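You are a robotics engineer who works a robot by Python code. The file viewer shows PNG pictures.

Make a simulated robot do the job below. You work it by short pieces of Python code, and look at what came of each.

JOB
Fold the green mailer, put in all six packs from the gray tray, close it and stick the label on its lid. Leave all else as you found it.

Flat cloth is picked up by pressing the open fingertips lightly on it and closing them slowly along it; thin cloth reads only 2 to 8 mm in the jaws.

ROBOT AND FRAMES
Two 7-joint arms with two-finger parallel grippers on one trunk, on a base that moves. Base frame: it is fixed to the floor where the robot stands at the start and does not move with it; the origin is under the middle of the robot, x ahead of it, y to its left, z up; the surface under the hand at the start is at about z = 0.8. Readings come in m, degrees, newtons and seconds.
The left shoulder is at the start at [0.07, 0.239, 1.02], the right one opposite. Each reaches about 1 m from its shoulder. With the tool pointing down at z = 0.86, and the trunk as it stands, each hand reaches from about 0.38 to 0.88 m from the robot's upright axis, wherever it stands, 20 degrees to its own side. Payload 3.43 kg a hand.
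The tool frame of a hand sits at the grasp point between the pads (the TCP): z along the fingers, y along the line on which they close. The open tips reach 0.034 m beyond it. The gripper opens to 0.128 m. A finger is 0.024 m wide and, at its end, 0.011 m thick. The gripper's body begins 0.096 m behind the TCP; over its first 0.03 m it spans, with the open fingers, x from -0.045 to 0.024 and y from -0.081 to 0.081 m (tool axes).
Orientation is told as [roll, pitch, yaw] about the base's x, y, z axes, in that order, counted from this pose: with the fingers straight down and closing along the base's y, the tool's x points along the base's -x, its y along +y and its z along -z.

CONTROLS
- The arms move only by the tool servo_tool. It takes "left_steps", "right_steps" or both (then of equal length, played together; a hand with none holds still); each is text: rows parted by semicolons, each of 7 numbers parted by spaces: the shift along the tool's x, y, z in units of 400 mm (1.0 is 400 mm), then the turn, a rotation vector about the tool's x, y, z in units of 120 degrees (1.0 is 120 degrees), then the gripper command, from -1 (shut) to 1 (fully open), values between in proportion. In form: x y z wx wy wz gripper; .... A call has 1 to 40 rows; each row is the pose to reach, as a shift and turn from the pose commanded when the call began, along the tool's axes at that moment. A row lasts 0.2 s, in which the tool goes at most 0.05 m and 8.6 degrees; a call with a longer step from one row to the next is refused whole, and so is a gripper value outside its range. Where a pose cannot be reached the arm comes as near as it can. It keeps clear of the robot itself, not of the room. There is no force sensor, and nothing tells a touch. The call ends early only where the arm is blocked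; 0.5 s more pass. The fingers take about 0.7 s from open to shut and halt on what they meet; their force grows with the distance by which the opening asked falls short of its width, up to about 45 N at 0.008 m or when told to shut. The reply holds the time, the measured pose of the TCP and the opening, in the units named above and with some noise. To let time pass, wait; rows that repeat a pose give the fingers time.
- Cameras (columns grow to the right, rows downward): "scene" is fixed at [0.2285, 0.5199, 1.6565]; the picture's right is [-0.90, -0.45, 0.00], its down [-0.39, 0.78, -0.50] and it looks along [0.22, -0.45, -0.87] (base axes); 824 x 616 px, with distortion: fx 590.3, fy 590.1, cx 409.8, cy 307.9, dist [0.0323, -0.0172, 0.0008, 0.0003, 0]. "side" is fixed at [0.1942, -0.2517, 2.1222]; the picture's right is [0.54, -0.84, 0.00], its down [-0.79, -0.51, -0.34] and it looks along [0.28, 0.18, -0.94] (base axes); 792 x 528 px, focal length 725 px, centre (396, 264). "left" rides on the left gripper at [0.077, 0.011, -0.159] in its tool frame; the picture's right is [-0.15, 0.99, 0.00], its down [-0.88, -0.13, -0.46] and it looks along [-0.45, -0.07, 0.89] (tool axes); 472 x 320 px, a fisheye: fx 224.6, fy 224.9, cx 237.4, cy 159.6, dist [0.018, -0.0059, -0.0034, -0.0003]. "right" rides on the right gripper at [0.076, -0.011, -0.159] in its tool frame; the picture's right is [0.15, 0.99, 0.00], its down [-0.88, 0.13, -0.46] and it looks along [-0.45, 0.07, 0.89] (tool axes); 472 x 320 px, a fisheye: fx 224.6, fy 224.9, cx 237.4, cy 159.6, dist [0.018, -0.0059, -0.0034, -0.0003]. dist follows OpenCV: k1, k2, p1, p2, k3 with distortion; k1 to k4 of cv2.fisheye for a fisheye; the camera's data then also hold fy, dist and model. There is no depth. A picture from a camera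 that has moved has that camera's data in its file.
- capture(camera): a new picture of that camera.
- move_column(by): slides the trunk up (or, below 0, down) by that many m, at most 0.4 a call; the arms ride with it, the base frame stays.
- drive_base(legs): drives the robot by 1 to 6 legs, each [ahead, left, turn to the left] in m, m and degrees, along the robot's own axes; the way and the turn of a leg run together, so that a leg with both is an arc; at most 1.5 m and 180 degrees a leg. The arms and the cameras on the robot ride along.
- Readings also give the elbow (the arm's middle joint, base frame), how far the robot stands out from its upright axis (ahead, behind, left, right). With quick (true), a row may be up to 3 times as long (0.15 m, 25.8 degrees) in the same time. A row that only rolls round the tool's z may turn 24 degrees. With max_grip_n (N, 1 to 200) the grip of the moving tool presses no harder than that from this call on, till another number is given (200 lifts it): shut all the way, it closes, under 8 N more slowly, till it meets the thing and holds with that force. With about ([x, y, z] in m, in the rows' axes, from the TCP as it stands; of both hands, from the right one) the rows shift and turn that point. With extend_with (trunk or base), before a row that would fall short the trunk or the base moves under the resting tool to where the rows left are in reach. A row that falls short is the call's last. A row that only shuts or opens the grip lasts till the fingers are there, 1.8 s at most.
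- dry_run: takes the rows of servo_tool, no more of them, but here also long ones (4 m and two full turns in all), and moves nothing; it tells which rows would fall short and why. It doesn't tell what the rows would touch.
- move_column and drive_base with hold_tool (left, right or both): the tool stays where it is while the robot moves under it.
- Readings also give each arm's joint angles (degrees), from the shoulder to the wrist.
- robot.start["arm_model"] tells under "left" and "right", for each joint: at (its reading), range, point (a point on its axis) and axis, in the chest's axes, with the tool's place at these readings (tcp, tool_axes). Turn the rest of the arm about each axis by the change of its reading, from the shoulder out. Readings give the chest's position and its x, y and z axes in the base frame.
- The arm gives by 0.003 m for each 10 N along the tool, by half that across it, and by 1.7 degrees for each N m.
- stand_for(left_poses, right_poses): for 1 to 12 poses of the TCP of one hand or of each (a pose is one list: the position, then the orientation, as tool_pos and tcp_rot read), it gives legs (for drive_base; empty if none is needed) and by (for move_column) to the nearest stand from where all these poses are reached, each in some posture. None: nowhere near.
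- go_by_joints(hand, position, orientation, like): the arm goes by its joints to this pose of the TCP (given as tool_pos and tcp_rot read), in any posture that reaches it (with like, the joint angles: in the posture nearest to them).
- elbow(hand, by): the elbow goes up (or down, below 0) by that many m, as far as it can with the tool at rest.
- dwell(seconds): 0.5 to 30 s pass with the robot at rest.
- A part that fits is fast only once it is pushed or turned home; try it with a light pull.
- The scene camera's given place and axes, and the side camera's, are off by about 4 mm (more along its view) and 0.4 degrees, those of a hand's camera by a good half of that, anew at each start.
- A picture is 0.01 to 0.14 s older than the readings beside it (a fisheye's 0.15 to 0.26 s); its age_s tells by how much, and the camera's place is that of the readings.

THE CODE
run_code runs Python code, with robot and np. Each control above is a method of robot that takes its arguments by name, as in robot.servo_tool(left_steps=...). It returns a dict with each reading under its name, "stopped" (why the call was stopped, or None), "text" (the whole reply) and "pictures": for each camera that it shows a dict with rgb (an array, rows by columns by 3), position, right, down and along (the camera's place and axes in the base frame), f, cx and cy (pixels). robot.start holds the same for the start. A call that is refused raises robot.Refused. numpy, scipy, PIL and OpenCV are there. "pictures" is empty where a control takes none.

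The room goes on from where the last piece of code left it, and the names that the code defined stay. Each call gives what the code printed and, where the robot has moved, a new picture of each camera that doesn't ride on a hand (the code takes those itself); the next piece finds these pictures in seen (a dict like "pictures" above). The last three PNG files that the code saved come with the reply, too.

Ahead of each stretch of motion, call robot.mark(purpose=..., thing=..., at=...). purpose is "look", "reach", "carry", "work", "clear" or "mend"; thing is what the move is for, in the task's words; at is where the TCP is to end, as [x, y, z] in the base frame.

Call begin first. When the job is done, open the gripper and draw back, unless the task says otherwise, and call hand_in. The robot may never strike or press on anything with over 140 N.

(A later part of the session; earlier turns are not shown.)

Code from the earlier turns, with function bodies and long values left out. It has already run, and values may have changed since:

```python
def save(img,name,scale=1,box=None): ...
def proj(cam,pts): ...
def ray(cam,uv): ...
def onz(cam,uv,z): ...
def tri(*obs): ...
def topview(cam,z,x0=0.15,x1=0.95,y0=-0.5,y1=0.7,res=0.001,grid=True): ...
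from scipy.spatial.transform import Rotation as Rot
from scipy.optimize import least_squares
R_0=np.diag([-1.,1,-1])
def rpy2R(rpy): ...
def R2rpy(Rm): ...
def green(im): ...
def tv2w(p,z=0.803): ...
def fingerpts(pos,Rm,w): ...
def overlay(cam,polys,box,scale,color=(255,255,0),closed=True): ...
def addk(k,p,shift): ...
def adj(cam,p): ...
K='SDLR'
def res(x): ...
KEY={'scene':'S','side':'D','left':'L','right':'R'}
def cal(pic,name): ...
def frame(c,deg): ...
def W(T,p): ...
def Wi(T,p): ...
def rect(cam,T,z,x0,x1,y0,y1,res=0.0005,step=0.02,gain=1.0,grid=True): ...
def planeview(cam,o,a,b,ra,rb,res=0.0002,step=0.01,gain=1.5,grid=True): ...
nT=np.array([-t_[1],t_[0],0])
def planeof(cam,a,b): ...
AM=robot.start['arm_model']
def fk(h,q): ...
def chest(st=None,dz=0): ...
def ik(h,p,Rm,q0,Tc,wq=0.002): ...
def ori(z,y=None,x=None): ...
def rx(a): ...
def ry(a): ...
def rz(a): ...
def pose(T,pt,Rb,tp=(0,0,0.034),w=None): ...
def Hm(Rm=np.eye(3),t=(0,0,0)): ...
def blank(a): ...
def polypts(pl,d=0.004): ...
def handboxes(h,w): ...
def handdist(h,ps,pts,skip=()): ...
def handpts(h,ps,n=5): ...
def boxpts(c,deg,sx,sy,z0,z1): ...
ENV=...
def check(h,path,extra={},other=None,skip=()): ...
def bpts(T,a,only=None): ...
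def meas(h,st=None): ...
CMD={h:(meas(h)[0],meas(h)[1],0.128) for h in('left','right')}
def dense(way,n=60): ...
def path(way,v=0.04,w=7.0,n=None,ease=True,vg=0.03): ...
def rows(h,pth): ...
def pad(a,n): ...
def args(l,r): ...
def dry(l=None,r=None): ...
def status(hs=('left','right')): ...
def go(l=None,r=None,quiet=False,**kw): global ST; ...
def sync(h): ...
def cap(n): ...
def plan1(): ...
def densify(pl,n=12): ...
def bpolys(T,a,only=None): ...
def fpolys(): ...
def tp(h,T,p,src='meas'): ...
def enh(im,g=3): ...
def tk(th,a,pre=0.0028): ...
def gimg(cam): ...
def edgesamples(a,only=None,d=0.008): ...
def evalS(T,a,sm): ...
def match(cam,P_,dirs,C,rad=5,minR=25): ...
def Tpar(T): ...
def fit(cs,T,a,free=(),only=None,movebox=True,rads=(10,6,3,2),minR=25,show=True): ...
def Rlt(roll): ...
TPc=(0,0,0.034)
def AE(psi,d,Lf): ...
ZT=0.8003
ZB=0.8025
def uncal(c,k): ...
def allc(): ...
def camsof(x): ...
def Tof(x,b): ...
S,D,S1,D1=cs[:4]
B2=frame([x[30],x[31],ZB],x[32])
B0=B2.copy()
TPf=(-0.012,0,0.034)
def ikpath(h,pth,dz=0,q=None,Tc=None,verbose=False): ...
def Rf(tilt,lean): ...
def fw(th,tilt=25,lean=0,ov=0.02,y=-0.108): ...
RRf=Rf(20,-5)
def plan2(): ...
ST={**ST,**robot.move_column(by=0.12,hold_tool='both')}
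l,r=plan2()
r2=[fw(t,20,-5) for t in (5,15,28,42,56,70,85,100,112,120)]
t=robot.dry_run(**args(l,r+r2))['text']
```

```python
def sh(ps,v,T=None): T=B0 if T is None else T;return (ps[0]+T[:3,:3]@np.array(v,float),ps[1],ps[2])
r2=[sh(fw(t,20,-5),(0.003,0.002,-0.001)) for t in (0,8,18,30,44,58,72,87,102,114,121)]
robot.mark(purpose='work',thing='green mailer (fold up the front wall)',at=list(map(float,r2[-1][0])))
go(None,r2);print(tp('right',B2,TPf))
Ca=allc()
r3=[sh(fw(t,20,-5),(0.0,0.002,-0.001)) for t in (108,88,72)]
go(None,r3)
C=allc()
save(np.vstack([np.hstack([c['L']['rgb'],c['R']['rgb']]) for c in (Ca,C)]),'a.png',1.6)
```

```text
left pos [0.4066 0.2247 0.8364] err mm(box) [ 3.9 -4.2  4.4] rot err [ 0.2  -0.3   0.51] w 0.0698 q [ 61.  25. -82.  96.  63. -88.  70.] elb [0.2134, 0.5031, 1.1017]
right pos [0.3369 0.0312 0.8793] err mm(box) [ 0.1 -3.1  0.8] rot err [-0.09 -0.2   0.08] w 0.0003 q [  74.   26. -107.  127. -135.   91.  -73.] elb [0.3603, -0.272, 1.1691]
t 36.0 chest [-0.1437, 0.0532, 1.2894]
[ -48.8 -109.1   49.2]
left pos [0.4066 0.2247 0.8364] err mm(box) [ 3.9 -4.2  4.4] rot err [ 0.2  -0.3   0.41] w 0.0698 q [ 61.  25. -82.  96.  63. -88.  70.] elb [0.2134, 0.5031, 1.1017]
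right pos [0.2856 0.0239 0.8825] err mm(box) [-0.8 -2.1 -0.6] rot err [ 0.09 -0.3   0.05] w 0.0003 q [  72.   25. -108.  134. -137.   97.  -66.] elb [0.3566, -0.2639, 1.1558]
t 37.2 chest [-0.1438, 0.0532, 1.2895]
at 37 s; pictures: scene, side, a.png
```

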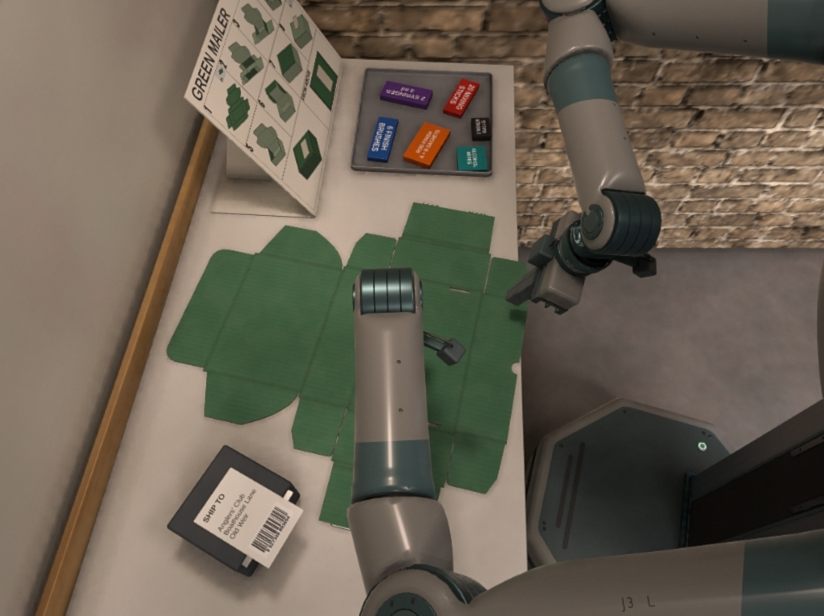

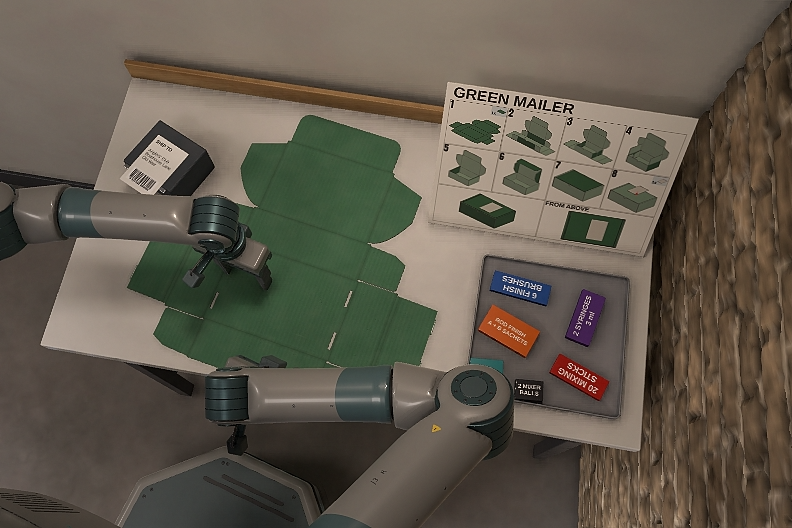

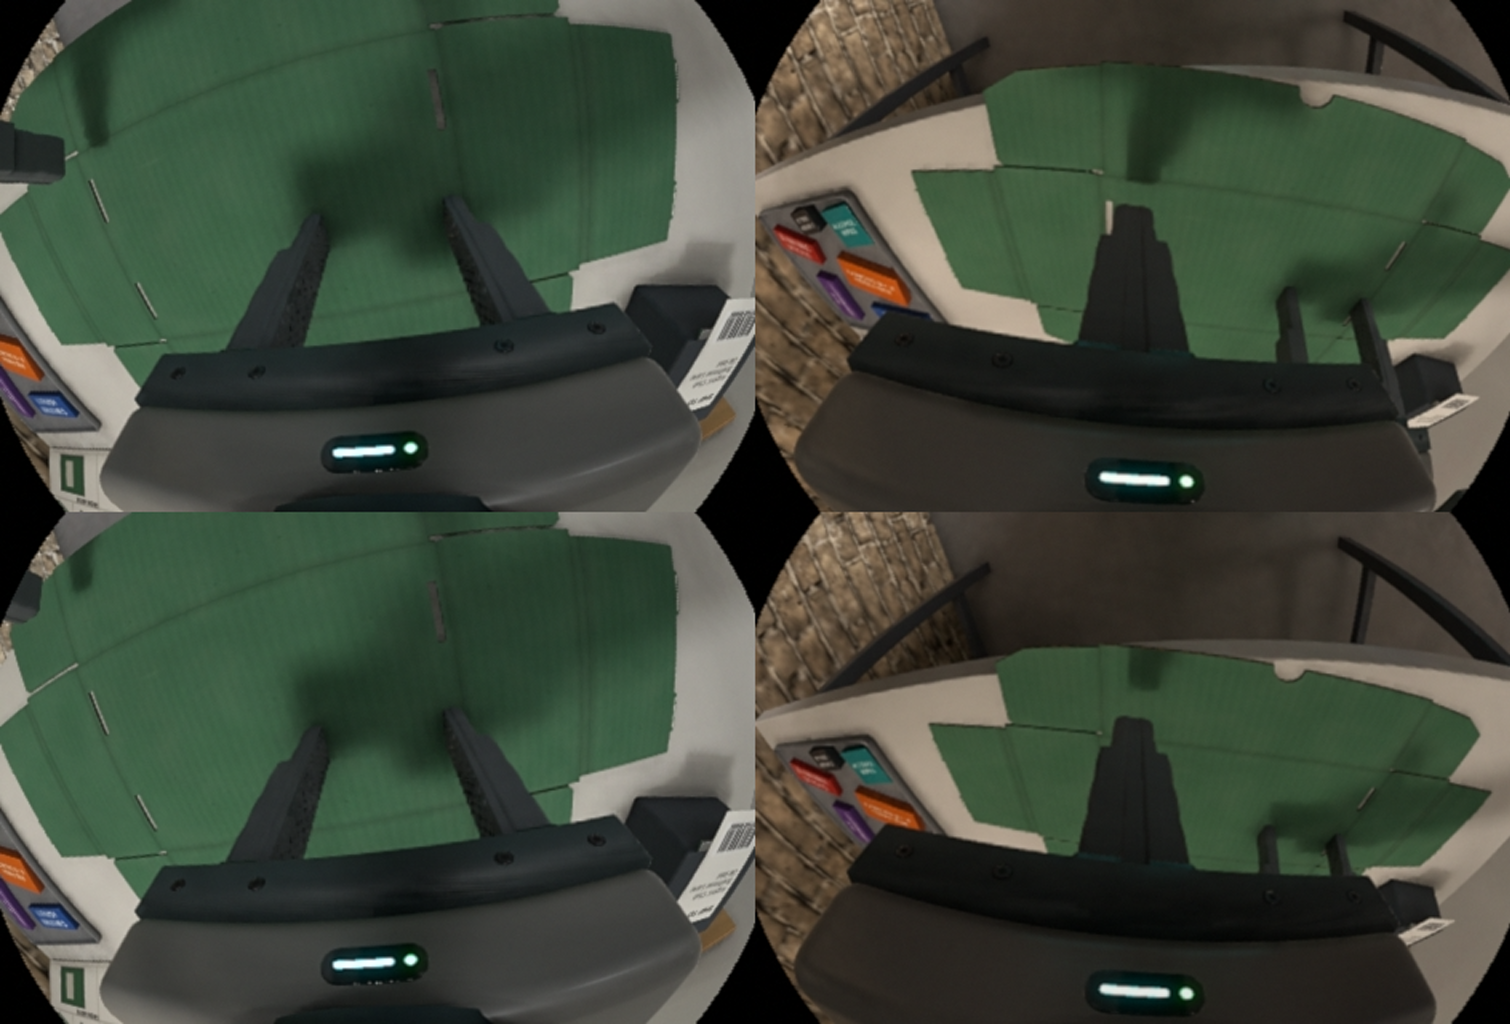

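```python
B3,a3=fit([C['S'],C['D']],frame([0.402,0.146,ZB],13),{},rads=(14,8,4,2))
B3,a3=fit([C['S'],C['D'],C['L'],C['R']],B3,{},free=('front',),rads=(4,2))
for k in K: print(k,end=' ');fit([C[k]],B3,{},rads=(4,2))
print('holder',tp('left',B3,TPc),tp('left',B3,TPc,'cmd'),'push pt moved',Wi(B2,W(B3,(-0.159,-0.108,0))))
# table edge, more exactly
for c in (C['D'],): 
    E=np.array([onz(c,p,ZT) for p in ((41,346.5),(640,451.5))]);print(E,E@nT,np.degrees(np.arctan2(*(E[0]-E[1])[:2]*[-1,1])))
TT=frame([*(nT[:2]*0.2594),ZT],22.58)
save(np.vstack([rect(c,TT,0,-0.04,0.16,-0.7,0.42,res=0.001,step=0.04) for c in (C['S'],C['D'],S,D)]),'a.png')
save(enh(overlay(Ca['R'],[],(130,25,400,125),5),1.5),'b.png')
```

```text
fit [0.3908 0.1474 9.1941] {} n [228, 228] med 0.25
fit [0.3908 0.1473 9.1962] {'front': 0.6} n [228, 226, 27, 48] med 0.27
S fit [0.3909 0.1473 9.1941] {} n [228] med 0.25
D fit [0.3908 0.1476 9.1922] {} n [232] med 0.24
L fit [ 0.381   0.1406 13.1071] {} n [44] med 0.23
R fit [ 0.3988  0.1447 13.6149] {} n [105] med 0.26
holder [28.1 74.  -0.1] [24.  78.1 -4.5] push pt moved [-0.159  -0.1081  0.    ]
[[ 0.0868  0.4673  0.8003]
 [ 0.5184 -0.5522  0.8003]] [0.2596 0.2666] 22.941763701917928
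at 37 s; pictures: a.png, b.png
```

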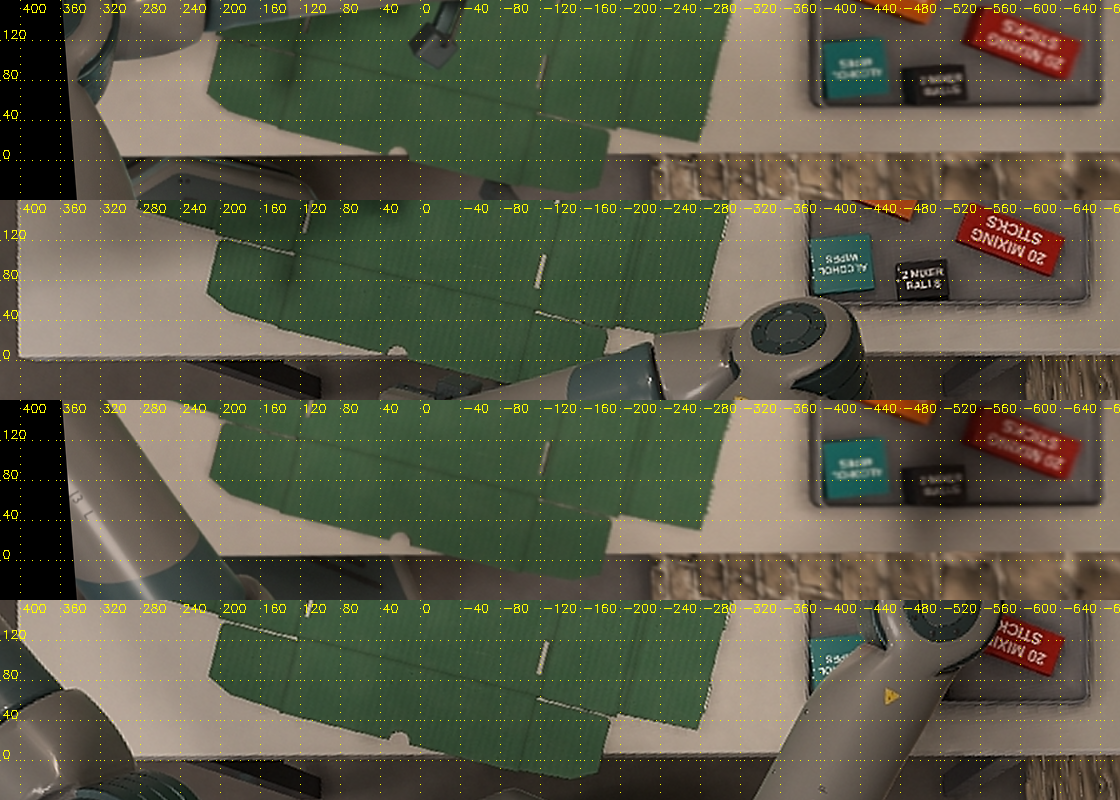

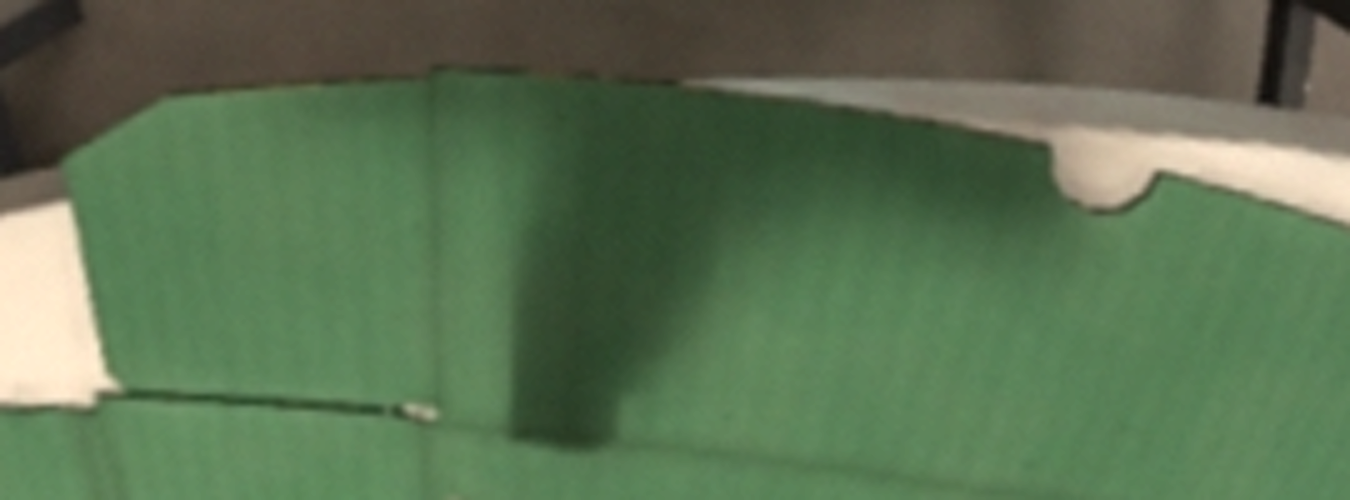

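```python
def allc(): return {k:cap(n) for n,k in KEY.items()}
C=allc()
B3,a3=fit([C['S'],C['D']],frame([0.402,0.146,ZB],13.5),{},rads=(14,8,4,2))
B3,a3=fit([C['S'],C['D'],C['L'],C['R']],B3,{},free=('front',),rads=(4,2))
for k in K: print(k,end=' ');fit([C[k]],B3,{},rads=(4,2))
print('holder',tp('left',B3,TPc),tp('left',B3,TPc,'cmd'),'push pt moved',Wi(B2,W(B3,(-0.159,-0.108,0))))
TT=frame([*(nT[:2]*0.2635),ZT],22.9);nT=TT[:3,0]
print('blank in table frame',Wi(TT,B3[:3,3]))
save(np.vstack([rect(c,TT,0,-0.06,0.62,-0.7,0.42,res=0.001,step=0.04) for c in (C['S'],C['D'])]),'a.png')
```

```text
fit [ 0.402   0.1454 13.5181] {} n [221, 203] med 0.26
fit [ 0.4017  0.1453 13.5042] {'front': -2.7} n [218, 202, 108, 129] med 0.29
S fit [ 0.402   0.1453 13.5213] {} n [220] med 0.27
D fit [ 0.402   0.1455 13.5047] {} n [206] med 0.25
L fit [ 0.4016  0.145  13.4363] {} n [106] med 0.25
R fit [ 0.3989  0.145  13.653 ] {} n [131] med 0.26
holder [23.5 76.1 -0.1] [19.7 80.6 -4.5] push pt moved [-0.14   -0.1235  0.    ]
blank in table frame [ 0.1631 -0.021   0.0022]
at 37 s; pictures: a.png
```

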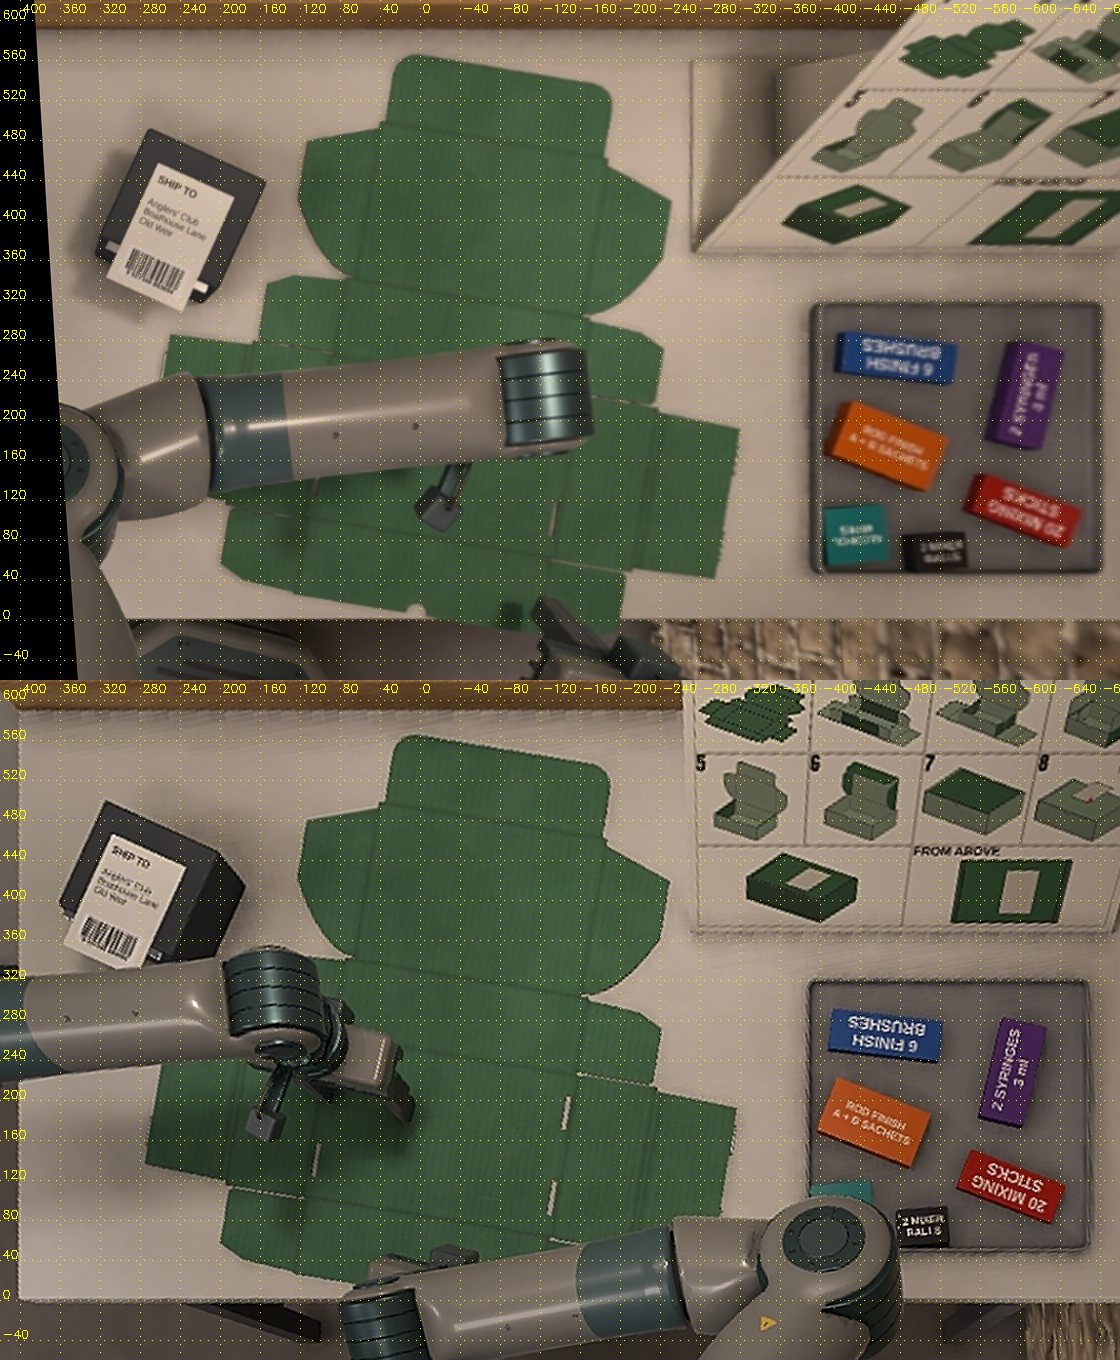

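```python
BT=frame([*W(TT,(0.05,0.0,0))[:2],ZB],22.9)
def carry(ps,Ta,Tb): M=Tb@np.linalg.inv(Ta);return (W(M,ps[0]),M[:3,:3]@ps[1],ps[2])
def lerpT(Ta,Tb,s): p=Tpar(Ta)*(1-s)+Tpar(Tb)*s;return frame([p[0],p[1],ZB],p[2])
m=meas('left');start=(np.r_[m[0][:2],CMD['left'][0][2]+0.001],CMD['left'][1],0.07)
l=[carry(start,B3,lerpT(B3,BT,s)) for s in (0.04,0.16,0.32,0.5,0.68,0.84,0.96,1.02)]
check('left',l,other=[CMD['right']])
t=robot.dry_run(**args(l,None))['text'];print(t)
robot.mark(purpose='work',thing='green mailer (slide it to the table edge)',at=list(map(float,l[-1][0])))
go(l)
C=allc()
B4,_=fit([C['S'],C['D']],BT,{},rads=(14,8,4,2));print('in table frame',Wi(TT,B4[:3,3]),'holder',tp('left',B4,TPc))
```

```text
left {'table': (-0.0013, '', 0), 'other': (-0.0007, 'body', 7)}
every row is in reach
left pos [0.2801 0.1982 0.8363] err mm(box) [ 1.2 -1.2  3.3] rot err [ 0.02 -0.1  -0.07] w 0.0701 q [ 55.  28. -84. 118.  58. -94.  97.] elb [0.1803, 0.5201, 1.0686]
right pos [0.2856 0.0242 0.8823] err mm(box) [-0.8 -1.8 -0.8] rot err [ 0.   -0.3   0.11] w 0.0003 q [  72.   25. -108.  134. -136.   97.  -66.] elb [0.3517, -0.2657, 1.1544]
t 39.3 chest [-0.1432, 0.0531, 1.2893]
fit [ 0.2835  0.1091 22.8389] {} n [31, 24] med 0.58
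in table frame [ 0.0401 -0.0084  0.0022] holder [31.5 83.5 -0.2]
at 39 s; pictures: scene, side
```

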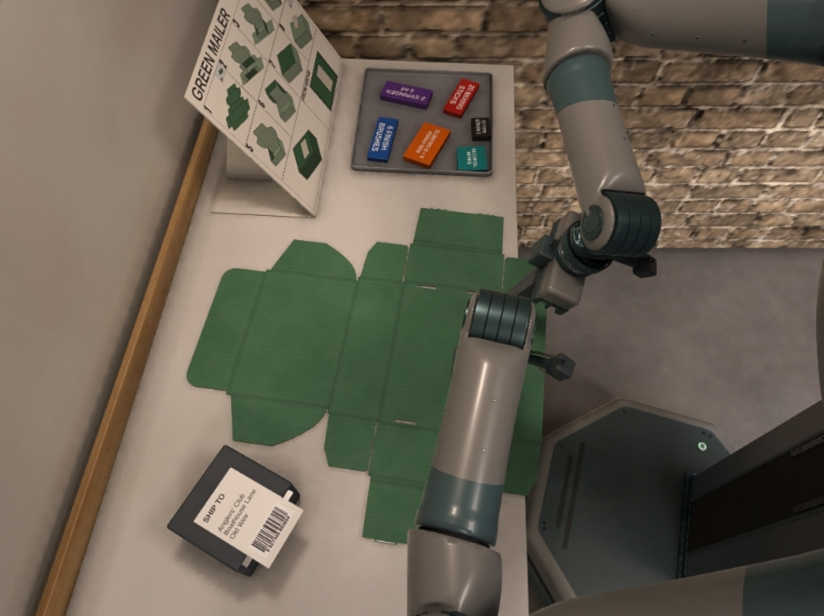

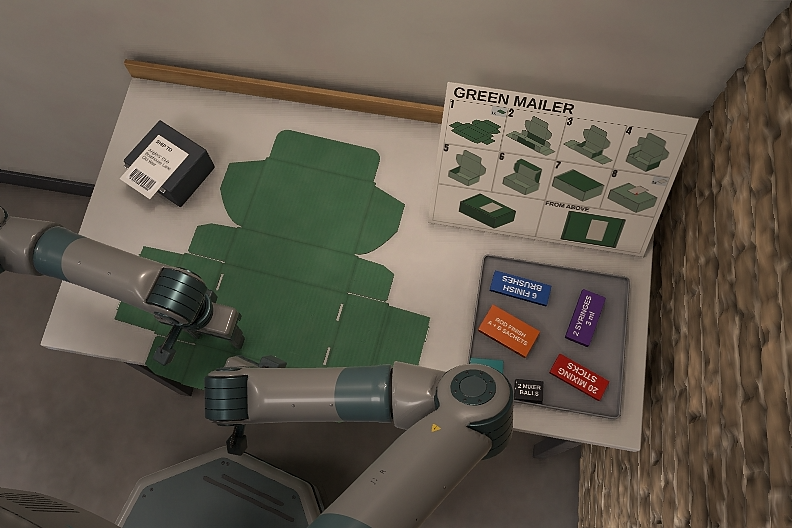

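```python
def init2(cam,pa,ba,pb,bb,z=None):
    z=ZB if z is None else z
    A=onz(cam,pa,z);Bq=onz(cam,pb,z);ang=np.degrees(np.arctan2(*(Bq-A)[1::-1])-np.arctan2(bb[1]-ba[1],bb[0]-ba[0]));T=frame([0,0,ZB],ang);T[:2,3]=(A-T[:3,:3]@np.array([*ba,0]))[:2];return T
B4,_=fit([C['S'],C['D']],init2(C['S'],(426,287),(0.0435,-0.12),(404,421),(0.0435,0.12)),{},rads=(10,6,4,2))
print('in table frame',Wi(TT,B4[:3,3]),'holder',tp('left',B4,TPc))
for k in 'LR': print(k,end=' ');fit([C[k]],B4,{},rads=(6,4,2))
save(np.vstack([C['L']['rgb'],C['R']['rgb']]),'a.png',2)
```

```text
fit [ 0.3629  0.1382 18.256 ] {} n [201, 205] med 0.26
in table frame [ 0.1245 -0.0124  0.0022] holder [-59.7  82.9  -0.2]
L fit [ 0.362   0.1372 18.3614] {} n [92] med 0.24
R fit [ 0.3615  0.1385 18.2629] {} n [93] med 0.4
at 39 s; pictures: a.png
```

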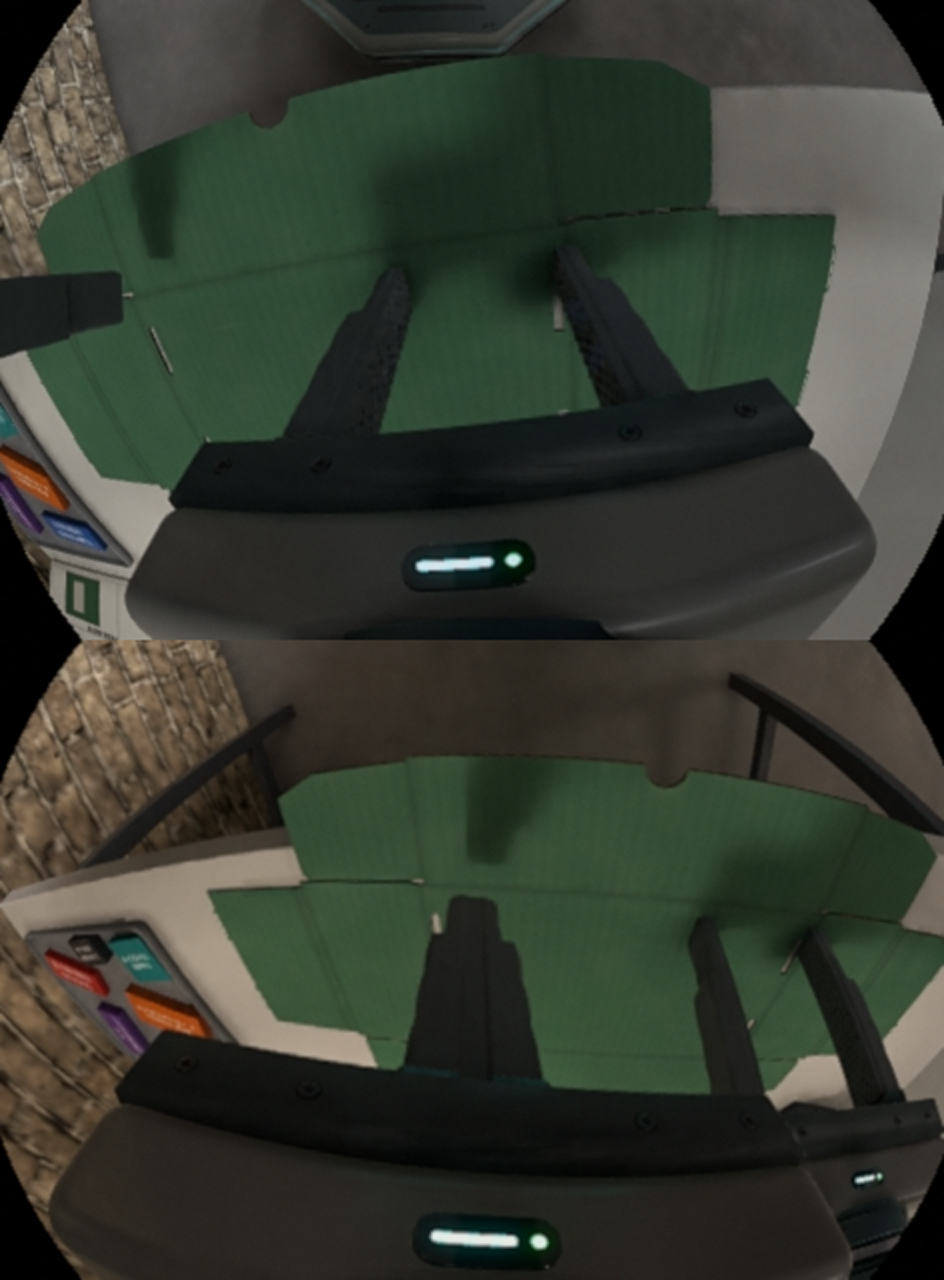

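```python
B0=B4.copy()
RLh=ry(15)@R_0;TPhl=(-0.012,0,0.034)
def check(h,path,extra={},other=None,skip=(),show=0.06):
    r={}
    for i,ps in enumerate(path):
        hp=handpts(h,ps);tq=Wi(TT,hp);c={'table':(round(float(np.maximum(tq[:,2],-tq[:,0]).min()),4),''),'wall':(round(float(0.868-(hp@nT).max()),4),'')}
        for n,pts in {**ENV,**extra}.items(): c[n]=handdist(h,ps,pts,skip if n in extra else ())
        if other is not None: c['other']=handdist(h,ps,handpts('right' if h=='left' else 'left',other[min(i,len(other)-1)],8))
        for n,v in c.items():
            if n not in r or v[0]<r[n][0]: r[n]=(v[0],v[1],i)
    print(h,{k:v for k,v in r.items() if v[0]<show});return r
hold=pose(B4,(0.03,0.012,0.0),RLh,TPhl,0.11)
l=path([CMD['left'],sh(CMD['left'],(0.003,0.002,0.014)),pose(B4,(-0.01,0.05,0.022),ry(9)@R_0,TPhl,0.09),sh(hold,(0,0,0.012))])
c=check('left',l,other=[CMD['right']])
def fw(T,th,y=-0.035):
    tilt=np.interp(th,[0,30,120,160],[62,62,45,35]);t=np.radians(th);rr=0.056
    return pose(T,(-0.081-rr*np.cos(t)-0.002*np.sin(t),y,rr*np.sin(t)-0.001-0.002*np.cos(t)),ry(-tilt)@R_0,TPf,0)
r2=[fw(B4,t) for t in (-20,0,30,60,90,120,140)]
check('right',r2,other=[hold])
Tc=frame([*W(TT,(-0.566,0,0))[:2],1.289],22.9)
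ikpath('right',r2,Tc=Tc);ikpath('left',[hold],Tc=Tc)
def legs_to(pt,head):
    x,y,h=ST['robot x, y, heading'];v=rz(-h)@np.array([pt[0]-x,pt[1]-y,0]);return [[float(v[0]),float(v[1]),float(head-h)]]
print(legs_to(W(TT,(-0.57,0,0)),22.9))
```

```text
left {'table': (0.0142, '', 4), 'other': (0.0019, 'body', 0)}
right {'table': (0.0099, '', 0), 'other': (0.0525, 'f-', 6)}
right dz 0 err 1.29 margins [ 78.  18.   1.  28.   1.  12. 126.] elbow zmin 1.147 last q [  92.    6. -137.  106. -144.   67.  -46.]
left dz 0 err 1.54 margins [ 99.   9.  74.   8.  94.  27. 153.] elbow zmin 1.168 last q [ 71. -14. -73.  10.  70. -88.  19.]
[[-0.15719993037483176, -0.15410130285162674, 14.2]]
at 39 s; pictures: none, as the robot has not moved
```

```python
def bestik(h,ps,Tc,seeds=None):
    rg=np.array(AM[h]['range']);mid=rg.mean(1);half=(rg[:,1]-rg[:,0])/2;pc=Wi(Tc,ps[0]);Rcc=Tc[:3,:3].T@ps[1]
    def f(q):
        a,b,_=fk(h,q);return np.r_[(a-pc)*300,Rot.from_matrix(b@Rcc.T).as_rotvec()*100,0.5*((q-mid)/half)**3]
    q0=np.array(ST[h+'_joint angles']) if seeds is None else seeds
    s=least_squares(f,np.clip(q0,rg[:,0]+1.1,rg[:,1]-1.1),bounds=(rg[:,0]+1,rg[:,1]-1),x_scale=50,max_nfev=40);return s.x,np.linalg.norm(s.fun[:6])
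def scan(h,pth,Tc,q=None,lab=''):
    rg=np.array(AM[h]['range']);mm=np.full(7,999.);we=0;E=[]
    for ps in pth:
        q,e=bestik(h,ps,Tc,q);we=max(we,e);mm=np.minimum(mm,np.minimum(q-rg[:,0],rg[:,1]-q));E.append(Wi(TT,W(Tc,fk(h,q)[2][3])))
    E=np.array(E);print(lab,h[0],'err %.1f'%we,np.round(mm).astype(int),'q',np.round(q).astype(int),'elb zmin %.2f |y|max %.2f'%(E[:,2].min(),np.abs(E[:,1]).max()));return q
def fw(T,th,y=-0.035,yaw=0):
    tilt=np.interp(th,[0,30,120,160],[60,60,45,35]);t=np.radians(th);rr=0.056
    return pose(T,(-0.081-rr*np.cos(t)-0.002*np.sin(t),y,rr*np.sin(t)-0.001-0.002*np.cos(t)),rz(yaw)@ry(-tilt)@R_0,TPf,0)
for X in (-0.5,-0.56):
  for z in (1.17,1.29):
    Tc=frame([*W(TT,(X,0,0))[:2],z],22.9)
    for yaw in (0,25): scan('right',[fw(B4,t,yaw=yaw) for t in (-20,30,90,140)],Tc,lab=f'{X} {z} {yaw}')
    scan('left',[hold],Tc)
```

```text
-0.5 1.17 0 r err 0.0 [ 72  13   4   9  12   2 117] q [  93   15 -118  125 -138   88  -55] elb zmin 0.31 |y|max 0.32
-0.5 1.17 25 r err 19.1 [71 16  1  2  1 13 77] q [  77   32 -100  130 -149   79  -95] elb zmin 0.28 |y|max 0.44
 l err 0.0 [ 86  28  49  57  63  25 124] q [ 84   5 -98  59 101 -90  48] elb zmin 0.32 |y|max 0.24
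-0.5 1.29 0 r err 3.3 [ 89  17   1  21   1   3 115] q [  78   15 -120  116 -153   86  -57] elb zmin 0.32 |y|max 0.32
-0.5 1.29 25 r err 31.4 [75 16  1 17  1 16 83] q [  70   30 -111  120 -163   70  -89] elb zmin 0.35 |y|max 0.43
 l err 0.0 [ 98  24  54  45  75  28 130] q [ 72   1 -93  47  89 -87  42] elb zmin 0.36 |y|max 0.21
-0.56 1.17 0 r err 0.0 [ 74  21   8  15   6   9 107] q [  91   18 -114  116 -138   83  -65] elb zmin 0.32 |y|max 0.34
-0.56 1.17 25 r err 20.5 [67 20  1  9  1 25 71] q [  78   32  -98  120 -145   71 -101] elb zmin 0.29 |y|max 0.44
 l err 0.0 [ 88  17  56  28  70  19 141] q [ 82  -6 -91  30  94 -96  31] elb zmin 0.31 |y|max 0.16
-0.56 1.29 0 r err 2.7 [ 90  18   1  29   1  13 106] q [  77   17 -116  107 -152   80  -66] elb zmin 0.35 |y|max 0.33
-0.56 1.29 25 r err 31.2 [81 19  1 23  1 27 67] q [  63   31  -96  110 -158   66 -105] elb zmin 0.31 |y|max 0.43
 l err 3.5 [ 99   9  68   8  87  27 153] q [ 71 -14 -79  10  77 -88  19] elb zmin 0.37 |y|max 0.10
at 39 s; pictures: none, as the robot has not moved
```

```python
def fw(T,th,y=-0.035,yaw=0,t0=46):
    tilt=np.interp(th,[0,30,120,160],[t0,t0,42,32]);t=np.radians(th);rr=0.056
    return pose(T,(-0.081-rr*np.cos(t)-0.002*np.sin(t),y,rr*np.sin(t)-0.001-0.002*np.cos(t)),rz(yaw)@ry(-tilt)@R_0,TPf,0)
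hold=pose(B4,(0.026,0.012,0.0),ry(6)@R_0,TPhl,0.11)
check('right',[fw(B4,t) for t in (-25,0,30,60,90,120,140)],other=[hold])
def lidp(th): t=np.radians(th);return pose(BT,(0.082+0.13*np.cos(t),-0.13,0.13*np.sin(t)),rx(65)@rz(-90)@R_0,TPc,0)
for X in (-0.5,-0.55):
  for z in (1.2,1.29):
    Tc=frame([*W(TT,(X,0,0))[:2],z],22.9)
    scan('right',[fw(B4,t) for t in (-25,30,90,140)],Tc,lab=f'{X} {z} fw')
    scan('left',[hold],Tc,lab='hold')
    scan('right',[lidp(t) for t in (5,60,135)],Tc,lab='lid')
    scan('right',[pose(BT,(-0.065,-0.27,-0.02),rx(45)@R_0,TPc,0),pose(BT,(0,-0.125,0.15),rx(10)@R_0,TPc,0),pose(BT,(0,-0.11,0.02),R_0,TPc,0)],Tc,lab='side')
    scan('left',[pose(BT,(-0.081,0.0,0.03),rz(-90)@R_0,TPc,0)],Tc,lab='pinch')
```

```text
right {'table': (0.0079, '', 0), 'other': (0.0365, 'body', 6)}
-0.5 1.2 fw r err 0.0 [ 76  24  14  10  12  14 114] q [  89   16 -117  123 -139   86  -58] elb zmin 0.33 |y|max 0.33
hold l err 0.0 [ 91  33  55  69  78  29 115] q [ 79  10 -92  71  86 -86  57] elb zmin 0.32 |y|max 0.28
lid r err 0.0 [106  44  77  25 108  36  69] q [ 46  55 -59 104 -56  52 -70] elb zmin 0.23 |y|max 0.58
side r err 0.0 [74 53 44 32 67 38  8] q [  87   30 -103  107  -97   77 -102] elb zmin 0.27 |y|max 0.63
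pinch l err 0.0 [ 83  40  44  30  82  36 164] q [  87   17 -103  114   82  -79    8] elb zmin 0.37 |y|max 0.33
-0.5 1.29 fw r err 0.0 [ 89  26  12  20   1  15 112] q [  77   16 -118  115 -150   85  -60] elb zmin 0.33 |y|max 0.33
hold l err 0.0 [ 98  30  53  62  83  34 119] q [ 72   7 -94  64  81 -81  53] elb zmin 0.36 |y|max 0.26
lid r err 6.9 [105  37  75   8 108  34  57] q [ 39  51 -59  95 -56  52 -81] elb zmin 0.27 |y|max 0.56
side r err 0.0 [86 51 45 33 58 38  3] q [  76   28 -102  101 -106   74 -103] elb zmin 0.25 |y|max 0.58
pinch l err 0.0 [ 95  40  45  35  93  36 167] q [  75   17 -102  109   71  -79    5] elb zmin 0.38 |y|max 0.33
-0.55 1.2 fw r err 0.0 [ 78  30  18  16  10  19 105] q [  88   18 -113  115 -138   82  -67] elb zmin 0.32 |y|max 0.34
hold l err 0.0 [ 90  27  53  54  75  30 125] q [ 80   4 -94  56  89 -85  47] elb zmin 0.33 |y|max 0.24
lid r err 9.2 [102  37  76   8 111  32  64] q [ 52  51 -62  94 -53  56 -74] elb zmin 0.23 |y|max 0.56
side r err 0.0 [74 50 45 43 69 37  7] q [  86   27 -102   97  -95   77 -109] elb zmin 0.25 |y|max 0.60
pinch l err 0.0 [ 84  40  46  39  80  36 172] q [  86   17 -101  105   84  -79    0] elb zmin 0.37 |y|max 0.33
-0.55 1.29 fw r err 0.0 [ 90  31  15  25   1  21 105] q [  77   17 -114  108 -148   79  -67] elb zmin 0.34 |y|max 0.34
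hold l err 0.0 [ 99  24  57  45  84  33 130] q [ 71   1 -90  47  80 -82  42] elb zmin 0.35 |y|max 0.21
lid r err 17.7 [107  36  75   8 110  37  58] q [ 43  46 -60  85 -54  57 -83] elb zmin 0.27 |y|max 0.53
side r err 0.0 [88 49 46 43 61 37  2] q [  77   26 -101   91 -103   74 -111] elb zmin 0.23 |y|max 0.55
pinch l err 0.0 [ 95  39  47  44  91  36 169] q [  75   16 -100  100   73  -79   -3] elb zmin 0.38 |y|max 0.33
at 39 s; pictures: none, as the robot has not moved
```

```python
l=path([CMD['left'],sh(CMD['left'],(0.003,0.002,0.014)),pose(B4,(-0.01,0.055,0.022),ry(3)@R_0,TPhl,0.09),sh(hold,(0,0.025,0.014))])
c=check('left',l,other=[CMD['right']])
assert c['other'][0]>0
robot.mark(purpose='reach',thing='green mailer (pin the base)',at=list(map(float,hold[0])))
go(l,quiet=True)
ST={**ST,**robot.drive_base(legs=legs_to(W(TT,(-0.5,0,0)),22.9),hold_tool='left')};print(ST['stopped'],ST['robot x, y, heading'])
ST={**ST,**robot.move_column(by=-0.08,hold_tool='both')};print(ST['stopped'])
status();sync('left');sync('right');print(tp('left',B4,TPhl),tp('right',B4,TPf))
C=allc()
for k in K: print(k,end=' ');fit([C[k]],B4,{},rads=(6,4,2))
```

```text
left {'table': (0.0162, '', 3), 'other': (0.0029, 'body', 0)}
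None [-0.1939, -0.107, 23.0]
None
left pos [0.3688 0.1788 0.8501] err mm(box) [ 0.7 -0.3 -1.5] rot err [0.3  0.2  0.21] w 0.1097 q [ 71.  15. -78.  81.  76. -97.  59.] elb [0.1104, 0.377, 1.0785]
right pos [ 0.2314 -0.0254  0.8829] err mm(box) [-68.1 -31.8  -0.2] rot err [ 0.18 -0.21 14.58] w 0.0003 q [  79.   25. -101.  140. -124.  102.  -64.] elb [0.3838, -0.2779, 1.1293]
t 46.8 chest [-0.1906, -0.101, 1.2101]
[26.6 36.9 12.5] [-153.  -114.8   52.7]
S fit [ 0.3628  0.1374 18.3928] {} n [209] med 0.27
D fit [ 0.3627  0.1378 18.3645] {} n [171] med 0.25
L fit [ 0.3619  0.1374 18.4645] {} n [120] med 0.31
R fit [ 0.3606  0.1377 18.4551] {} n [78] med 0.25
at 47 s; pictures: scene, side
```

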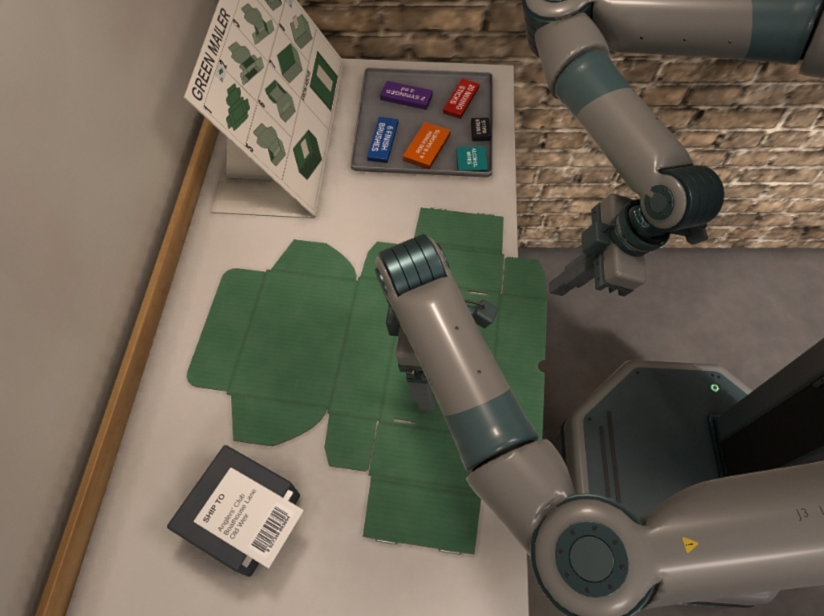

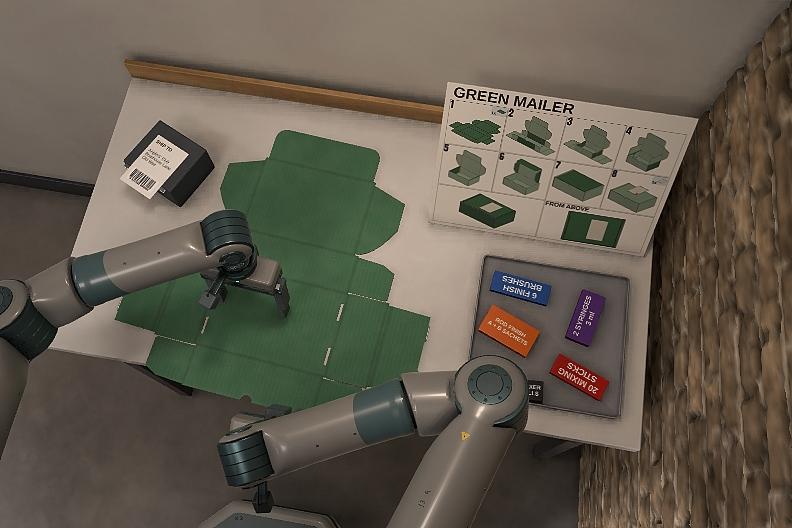

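```python
B4=frame([0.3626,0.1376,ZB],18.39);B0=B4.copy()
hold=pose(B4,(0.026,0.022,-0.006),ry(6)@R_0,TPhl,0.11)
rw=[CMD['right'],pose(B4,(-0.175,-0.07,0.012),ry(-36)@rz(1)@R_0,TPf,0),pose(B4,(-0.162,-0.04,-0.024),ry(-45)@R_0,TPf,0),pose(B4,(-0.138,-0.035,-0.028),ry(-46)@R_0,TPf,0)]
r=path(rw,v=0.03);l=path([CMD['left'],sh(hold,(0,0,0.009)),hold],n=4)
r2=[fw(B4,t) for t in (-16,-2,14,30,46,62,78,94,108,119,125)]
c=check('right',r,bpts(B4,{},('front','feR')),other=[hold]);c2=check('right',r2,other=[hold])
t=robot.dry_run(**args(l,r+r2))['text'];print(t)
assert t.startswith('every') and c['table'][0]>0.004 and c2['table'][0]>0.004 and c['front'][0]>0
robot.mark(purpose='reach',thing='green mailer (front wall)',at=list(map(float,r[-1][0])))
go(l,r)
robot.mark(purpose='work',thing='green mailer (fold up the front wall)',at=list(map(float,r2[-1][0])))
go(None,r2);print(tp('right',B4,TPf),tp('left',B4,TPhl))
C=allc();save(np.vstack([C['L']['rgb'],C['R']['rgb']]),'a.png',2)
```

```text
right {'table': (0.0154, '', 6), 'front': (0.0056, 'f-', 6), 'feR': (0.0434, 'f-', 1)}
right {'table': (0.0117, '', 0), 'other': (0.0452, 'body', 10)}
every row is in reach
left pos [0.3716 0.1645 0.8378] err mm(box) [-0.6  0.7  6.2] rot err [ 0.   -0.    0.01] w 0.1098 q [ 70.  14. -78.  80.  74. -96.  59.] elb [0.1182, 0.3633, 1.0687]
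right pos [0.2122 0.0527 0.7887] err mm(box) [ 1.3  1.9 -0.8] rot err [-0.14  0.1  -0.23] w 0.0003 q [  80.   -2. -134.  129. -151.  105.  -30.] elb [0.3306, -0.0959, 1.1135]
t 48.7 chest [-0.1926, -0.1013, 1.2099]
left pos [0.374  0.1649 0.8377] err mm(box) [1.8 0.3 6.1] rot err [ 0.   -0.4   0.61] w 0.1099 q [ 70.  14. -78.  80.  74. -96.  60.] elb [0.116, 0.3665, 1.0699]
right pos [0.2956 0.0797 0.8668] err mm(box) [-0.   1.2  0.4] rot err [ 0.08 -0.15  0.08] w 0.0003 q [  94.    8. -124.  127. -140.   90.  -44.] elb [0.3698, -0.1566, 1.2192]
t 51.3 chest [-0.1917, -0.1013, 1.2084]
[-50.5 -33.7  46.5] [28.1 22.4  0.2]
at 51 s; pictures: scene, side, a.png
```

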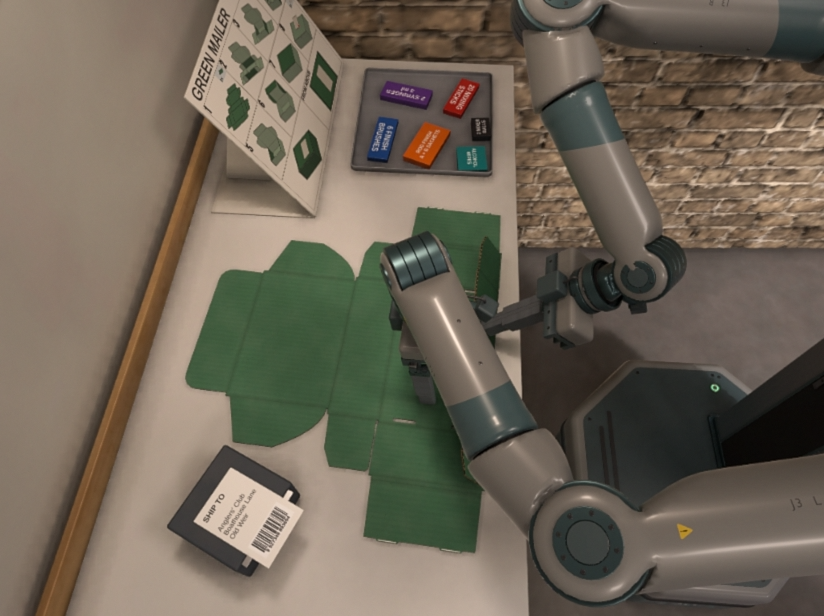

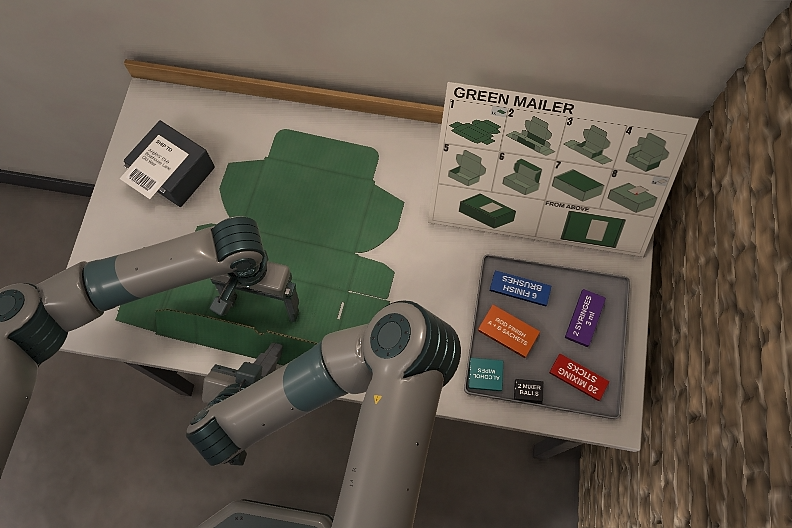

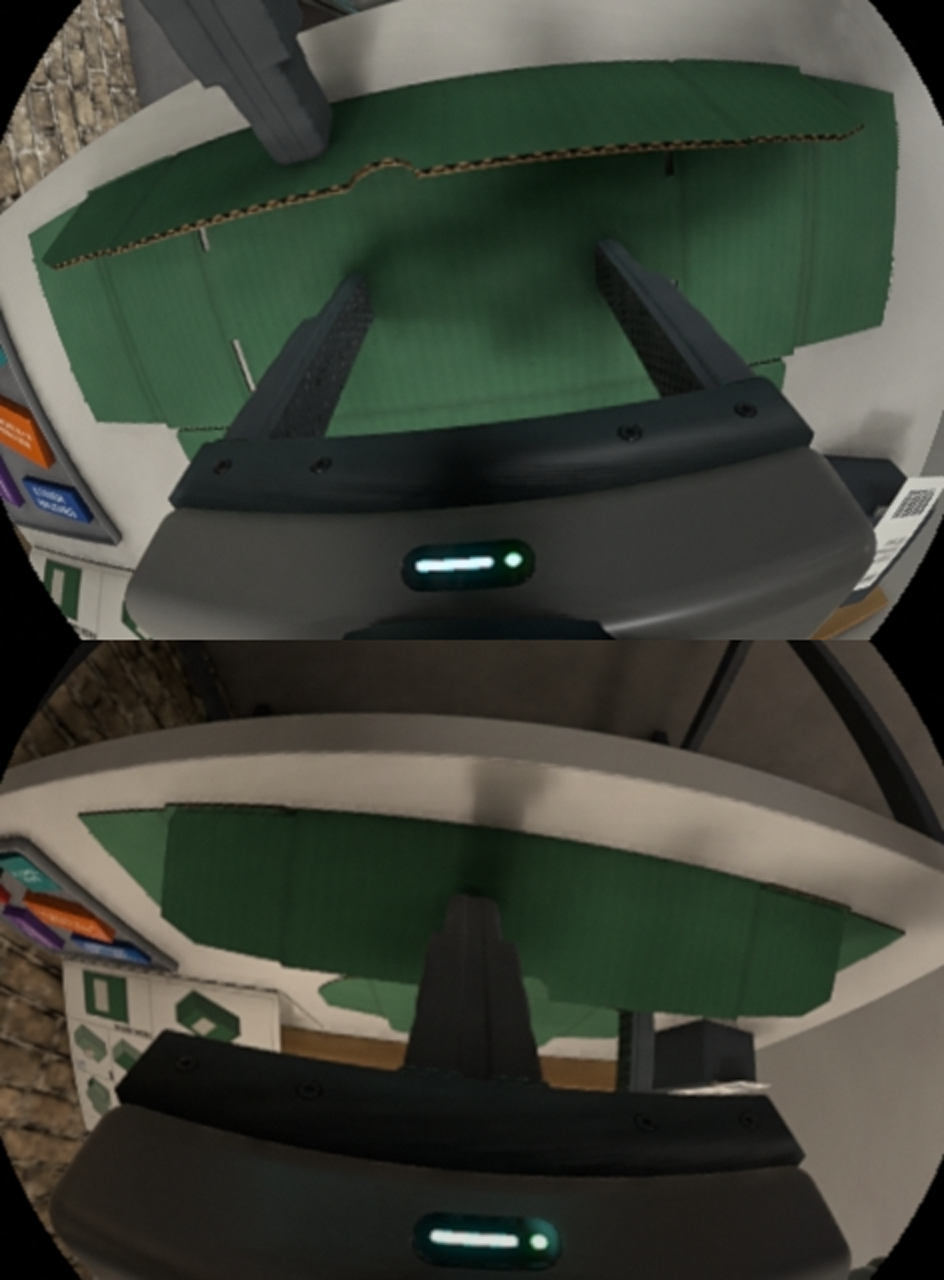

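```python
Ca=C
B5,a5=fit([C['S'],C['D'],C['L']],B4,{'front':123},only=('lid','tuck','flL','flR','iL','iR','beL','beR'),rads=(6,4,2))
r3=[fw(B4,t) for t in (112,92,72,62)]
robot.mark(purpose='clear',thing='green mailer (front wall)',at=list(map(float,r3[-1][0])))
go(None,r3)
C=allc()
save(np.vstack([overlay(Ca['L'],bpolys(B5,{'front':123},('front','feL','feR')),(0,0,472,220),2.5),overlay(C['L'],[],(0,0,472,220),2.5),overlay(C['R'],[],(0,0,472,220),2.5)]),'a.png')
```

```text
fit [ 0.3655  0.1372 19.0187] {} n [186, 120, 81] med 0.25
left pos [0.374  0.1649 0.8377] err mm(box) [1.8 0.3 6.1] rot err [ 0.   -0.4   0.61] w 0.1099 q [ 70.  14. -78.  80.  74. -96.  60.] elb [0.1184, 0.363, 1.0713]
right pos [0.2394 0.0615 0.8658] err mm(box) [ 0.6  1.7 -0. ] rot err [-0.36 -0.12 -0.34] w 0.0003 q [  90.    2. -126.  134. -142.  102.  -35.] elb [0.3499, -0.1157, 1.1876]
t 52.7 chest [-0.1915, -0.1008, 1.2084]
at 53 s; pictures: scene, side, a.png
```

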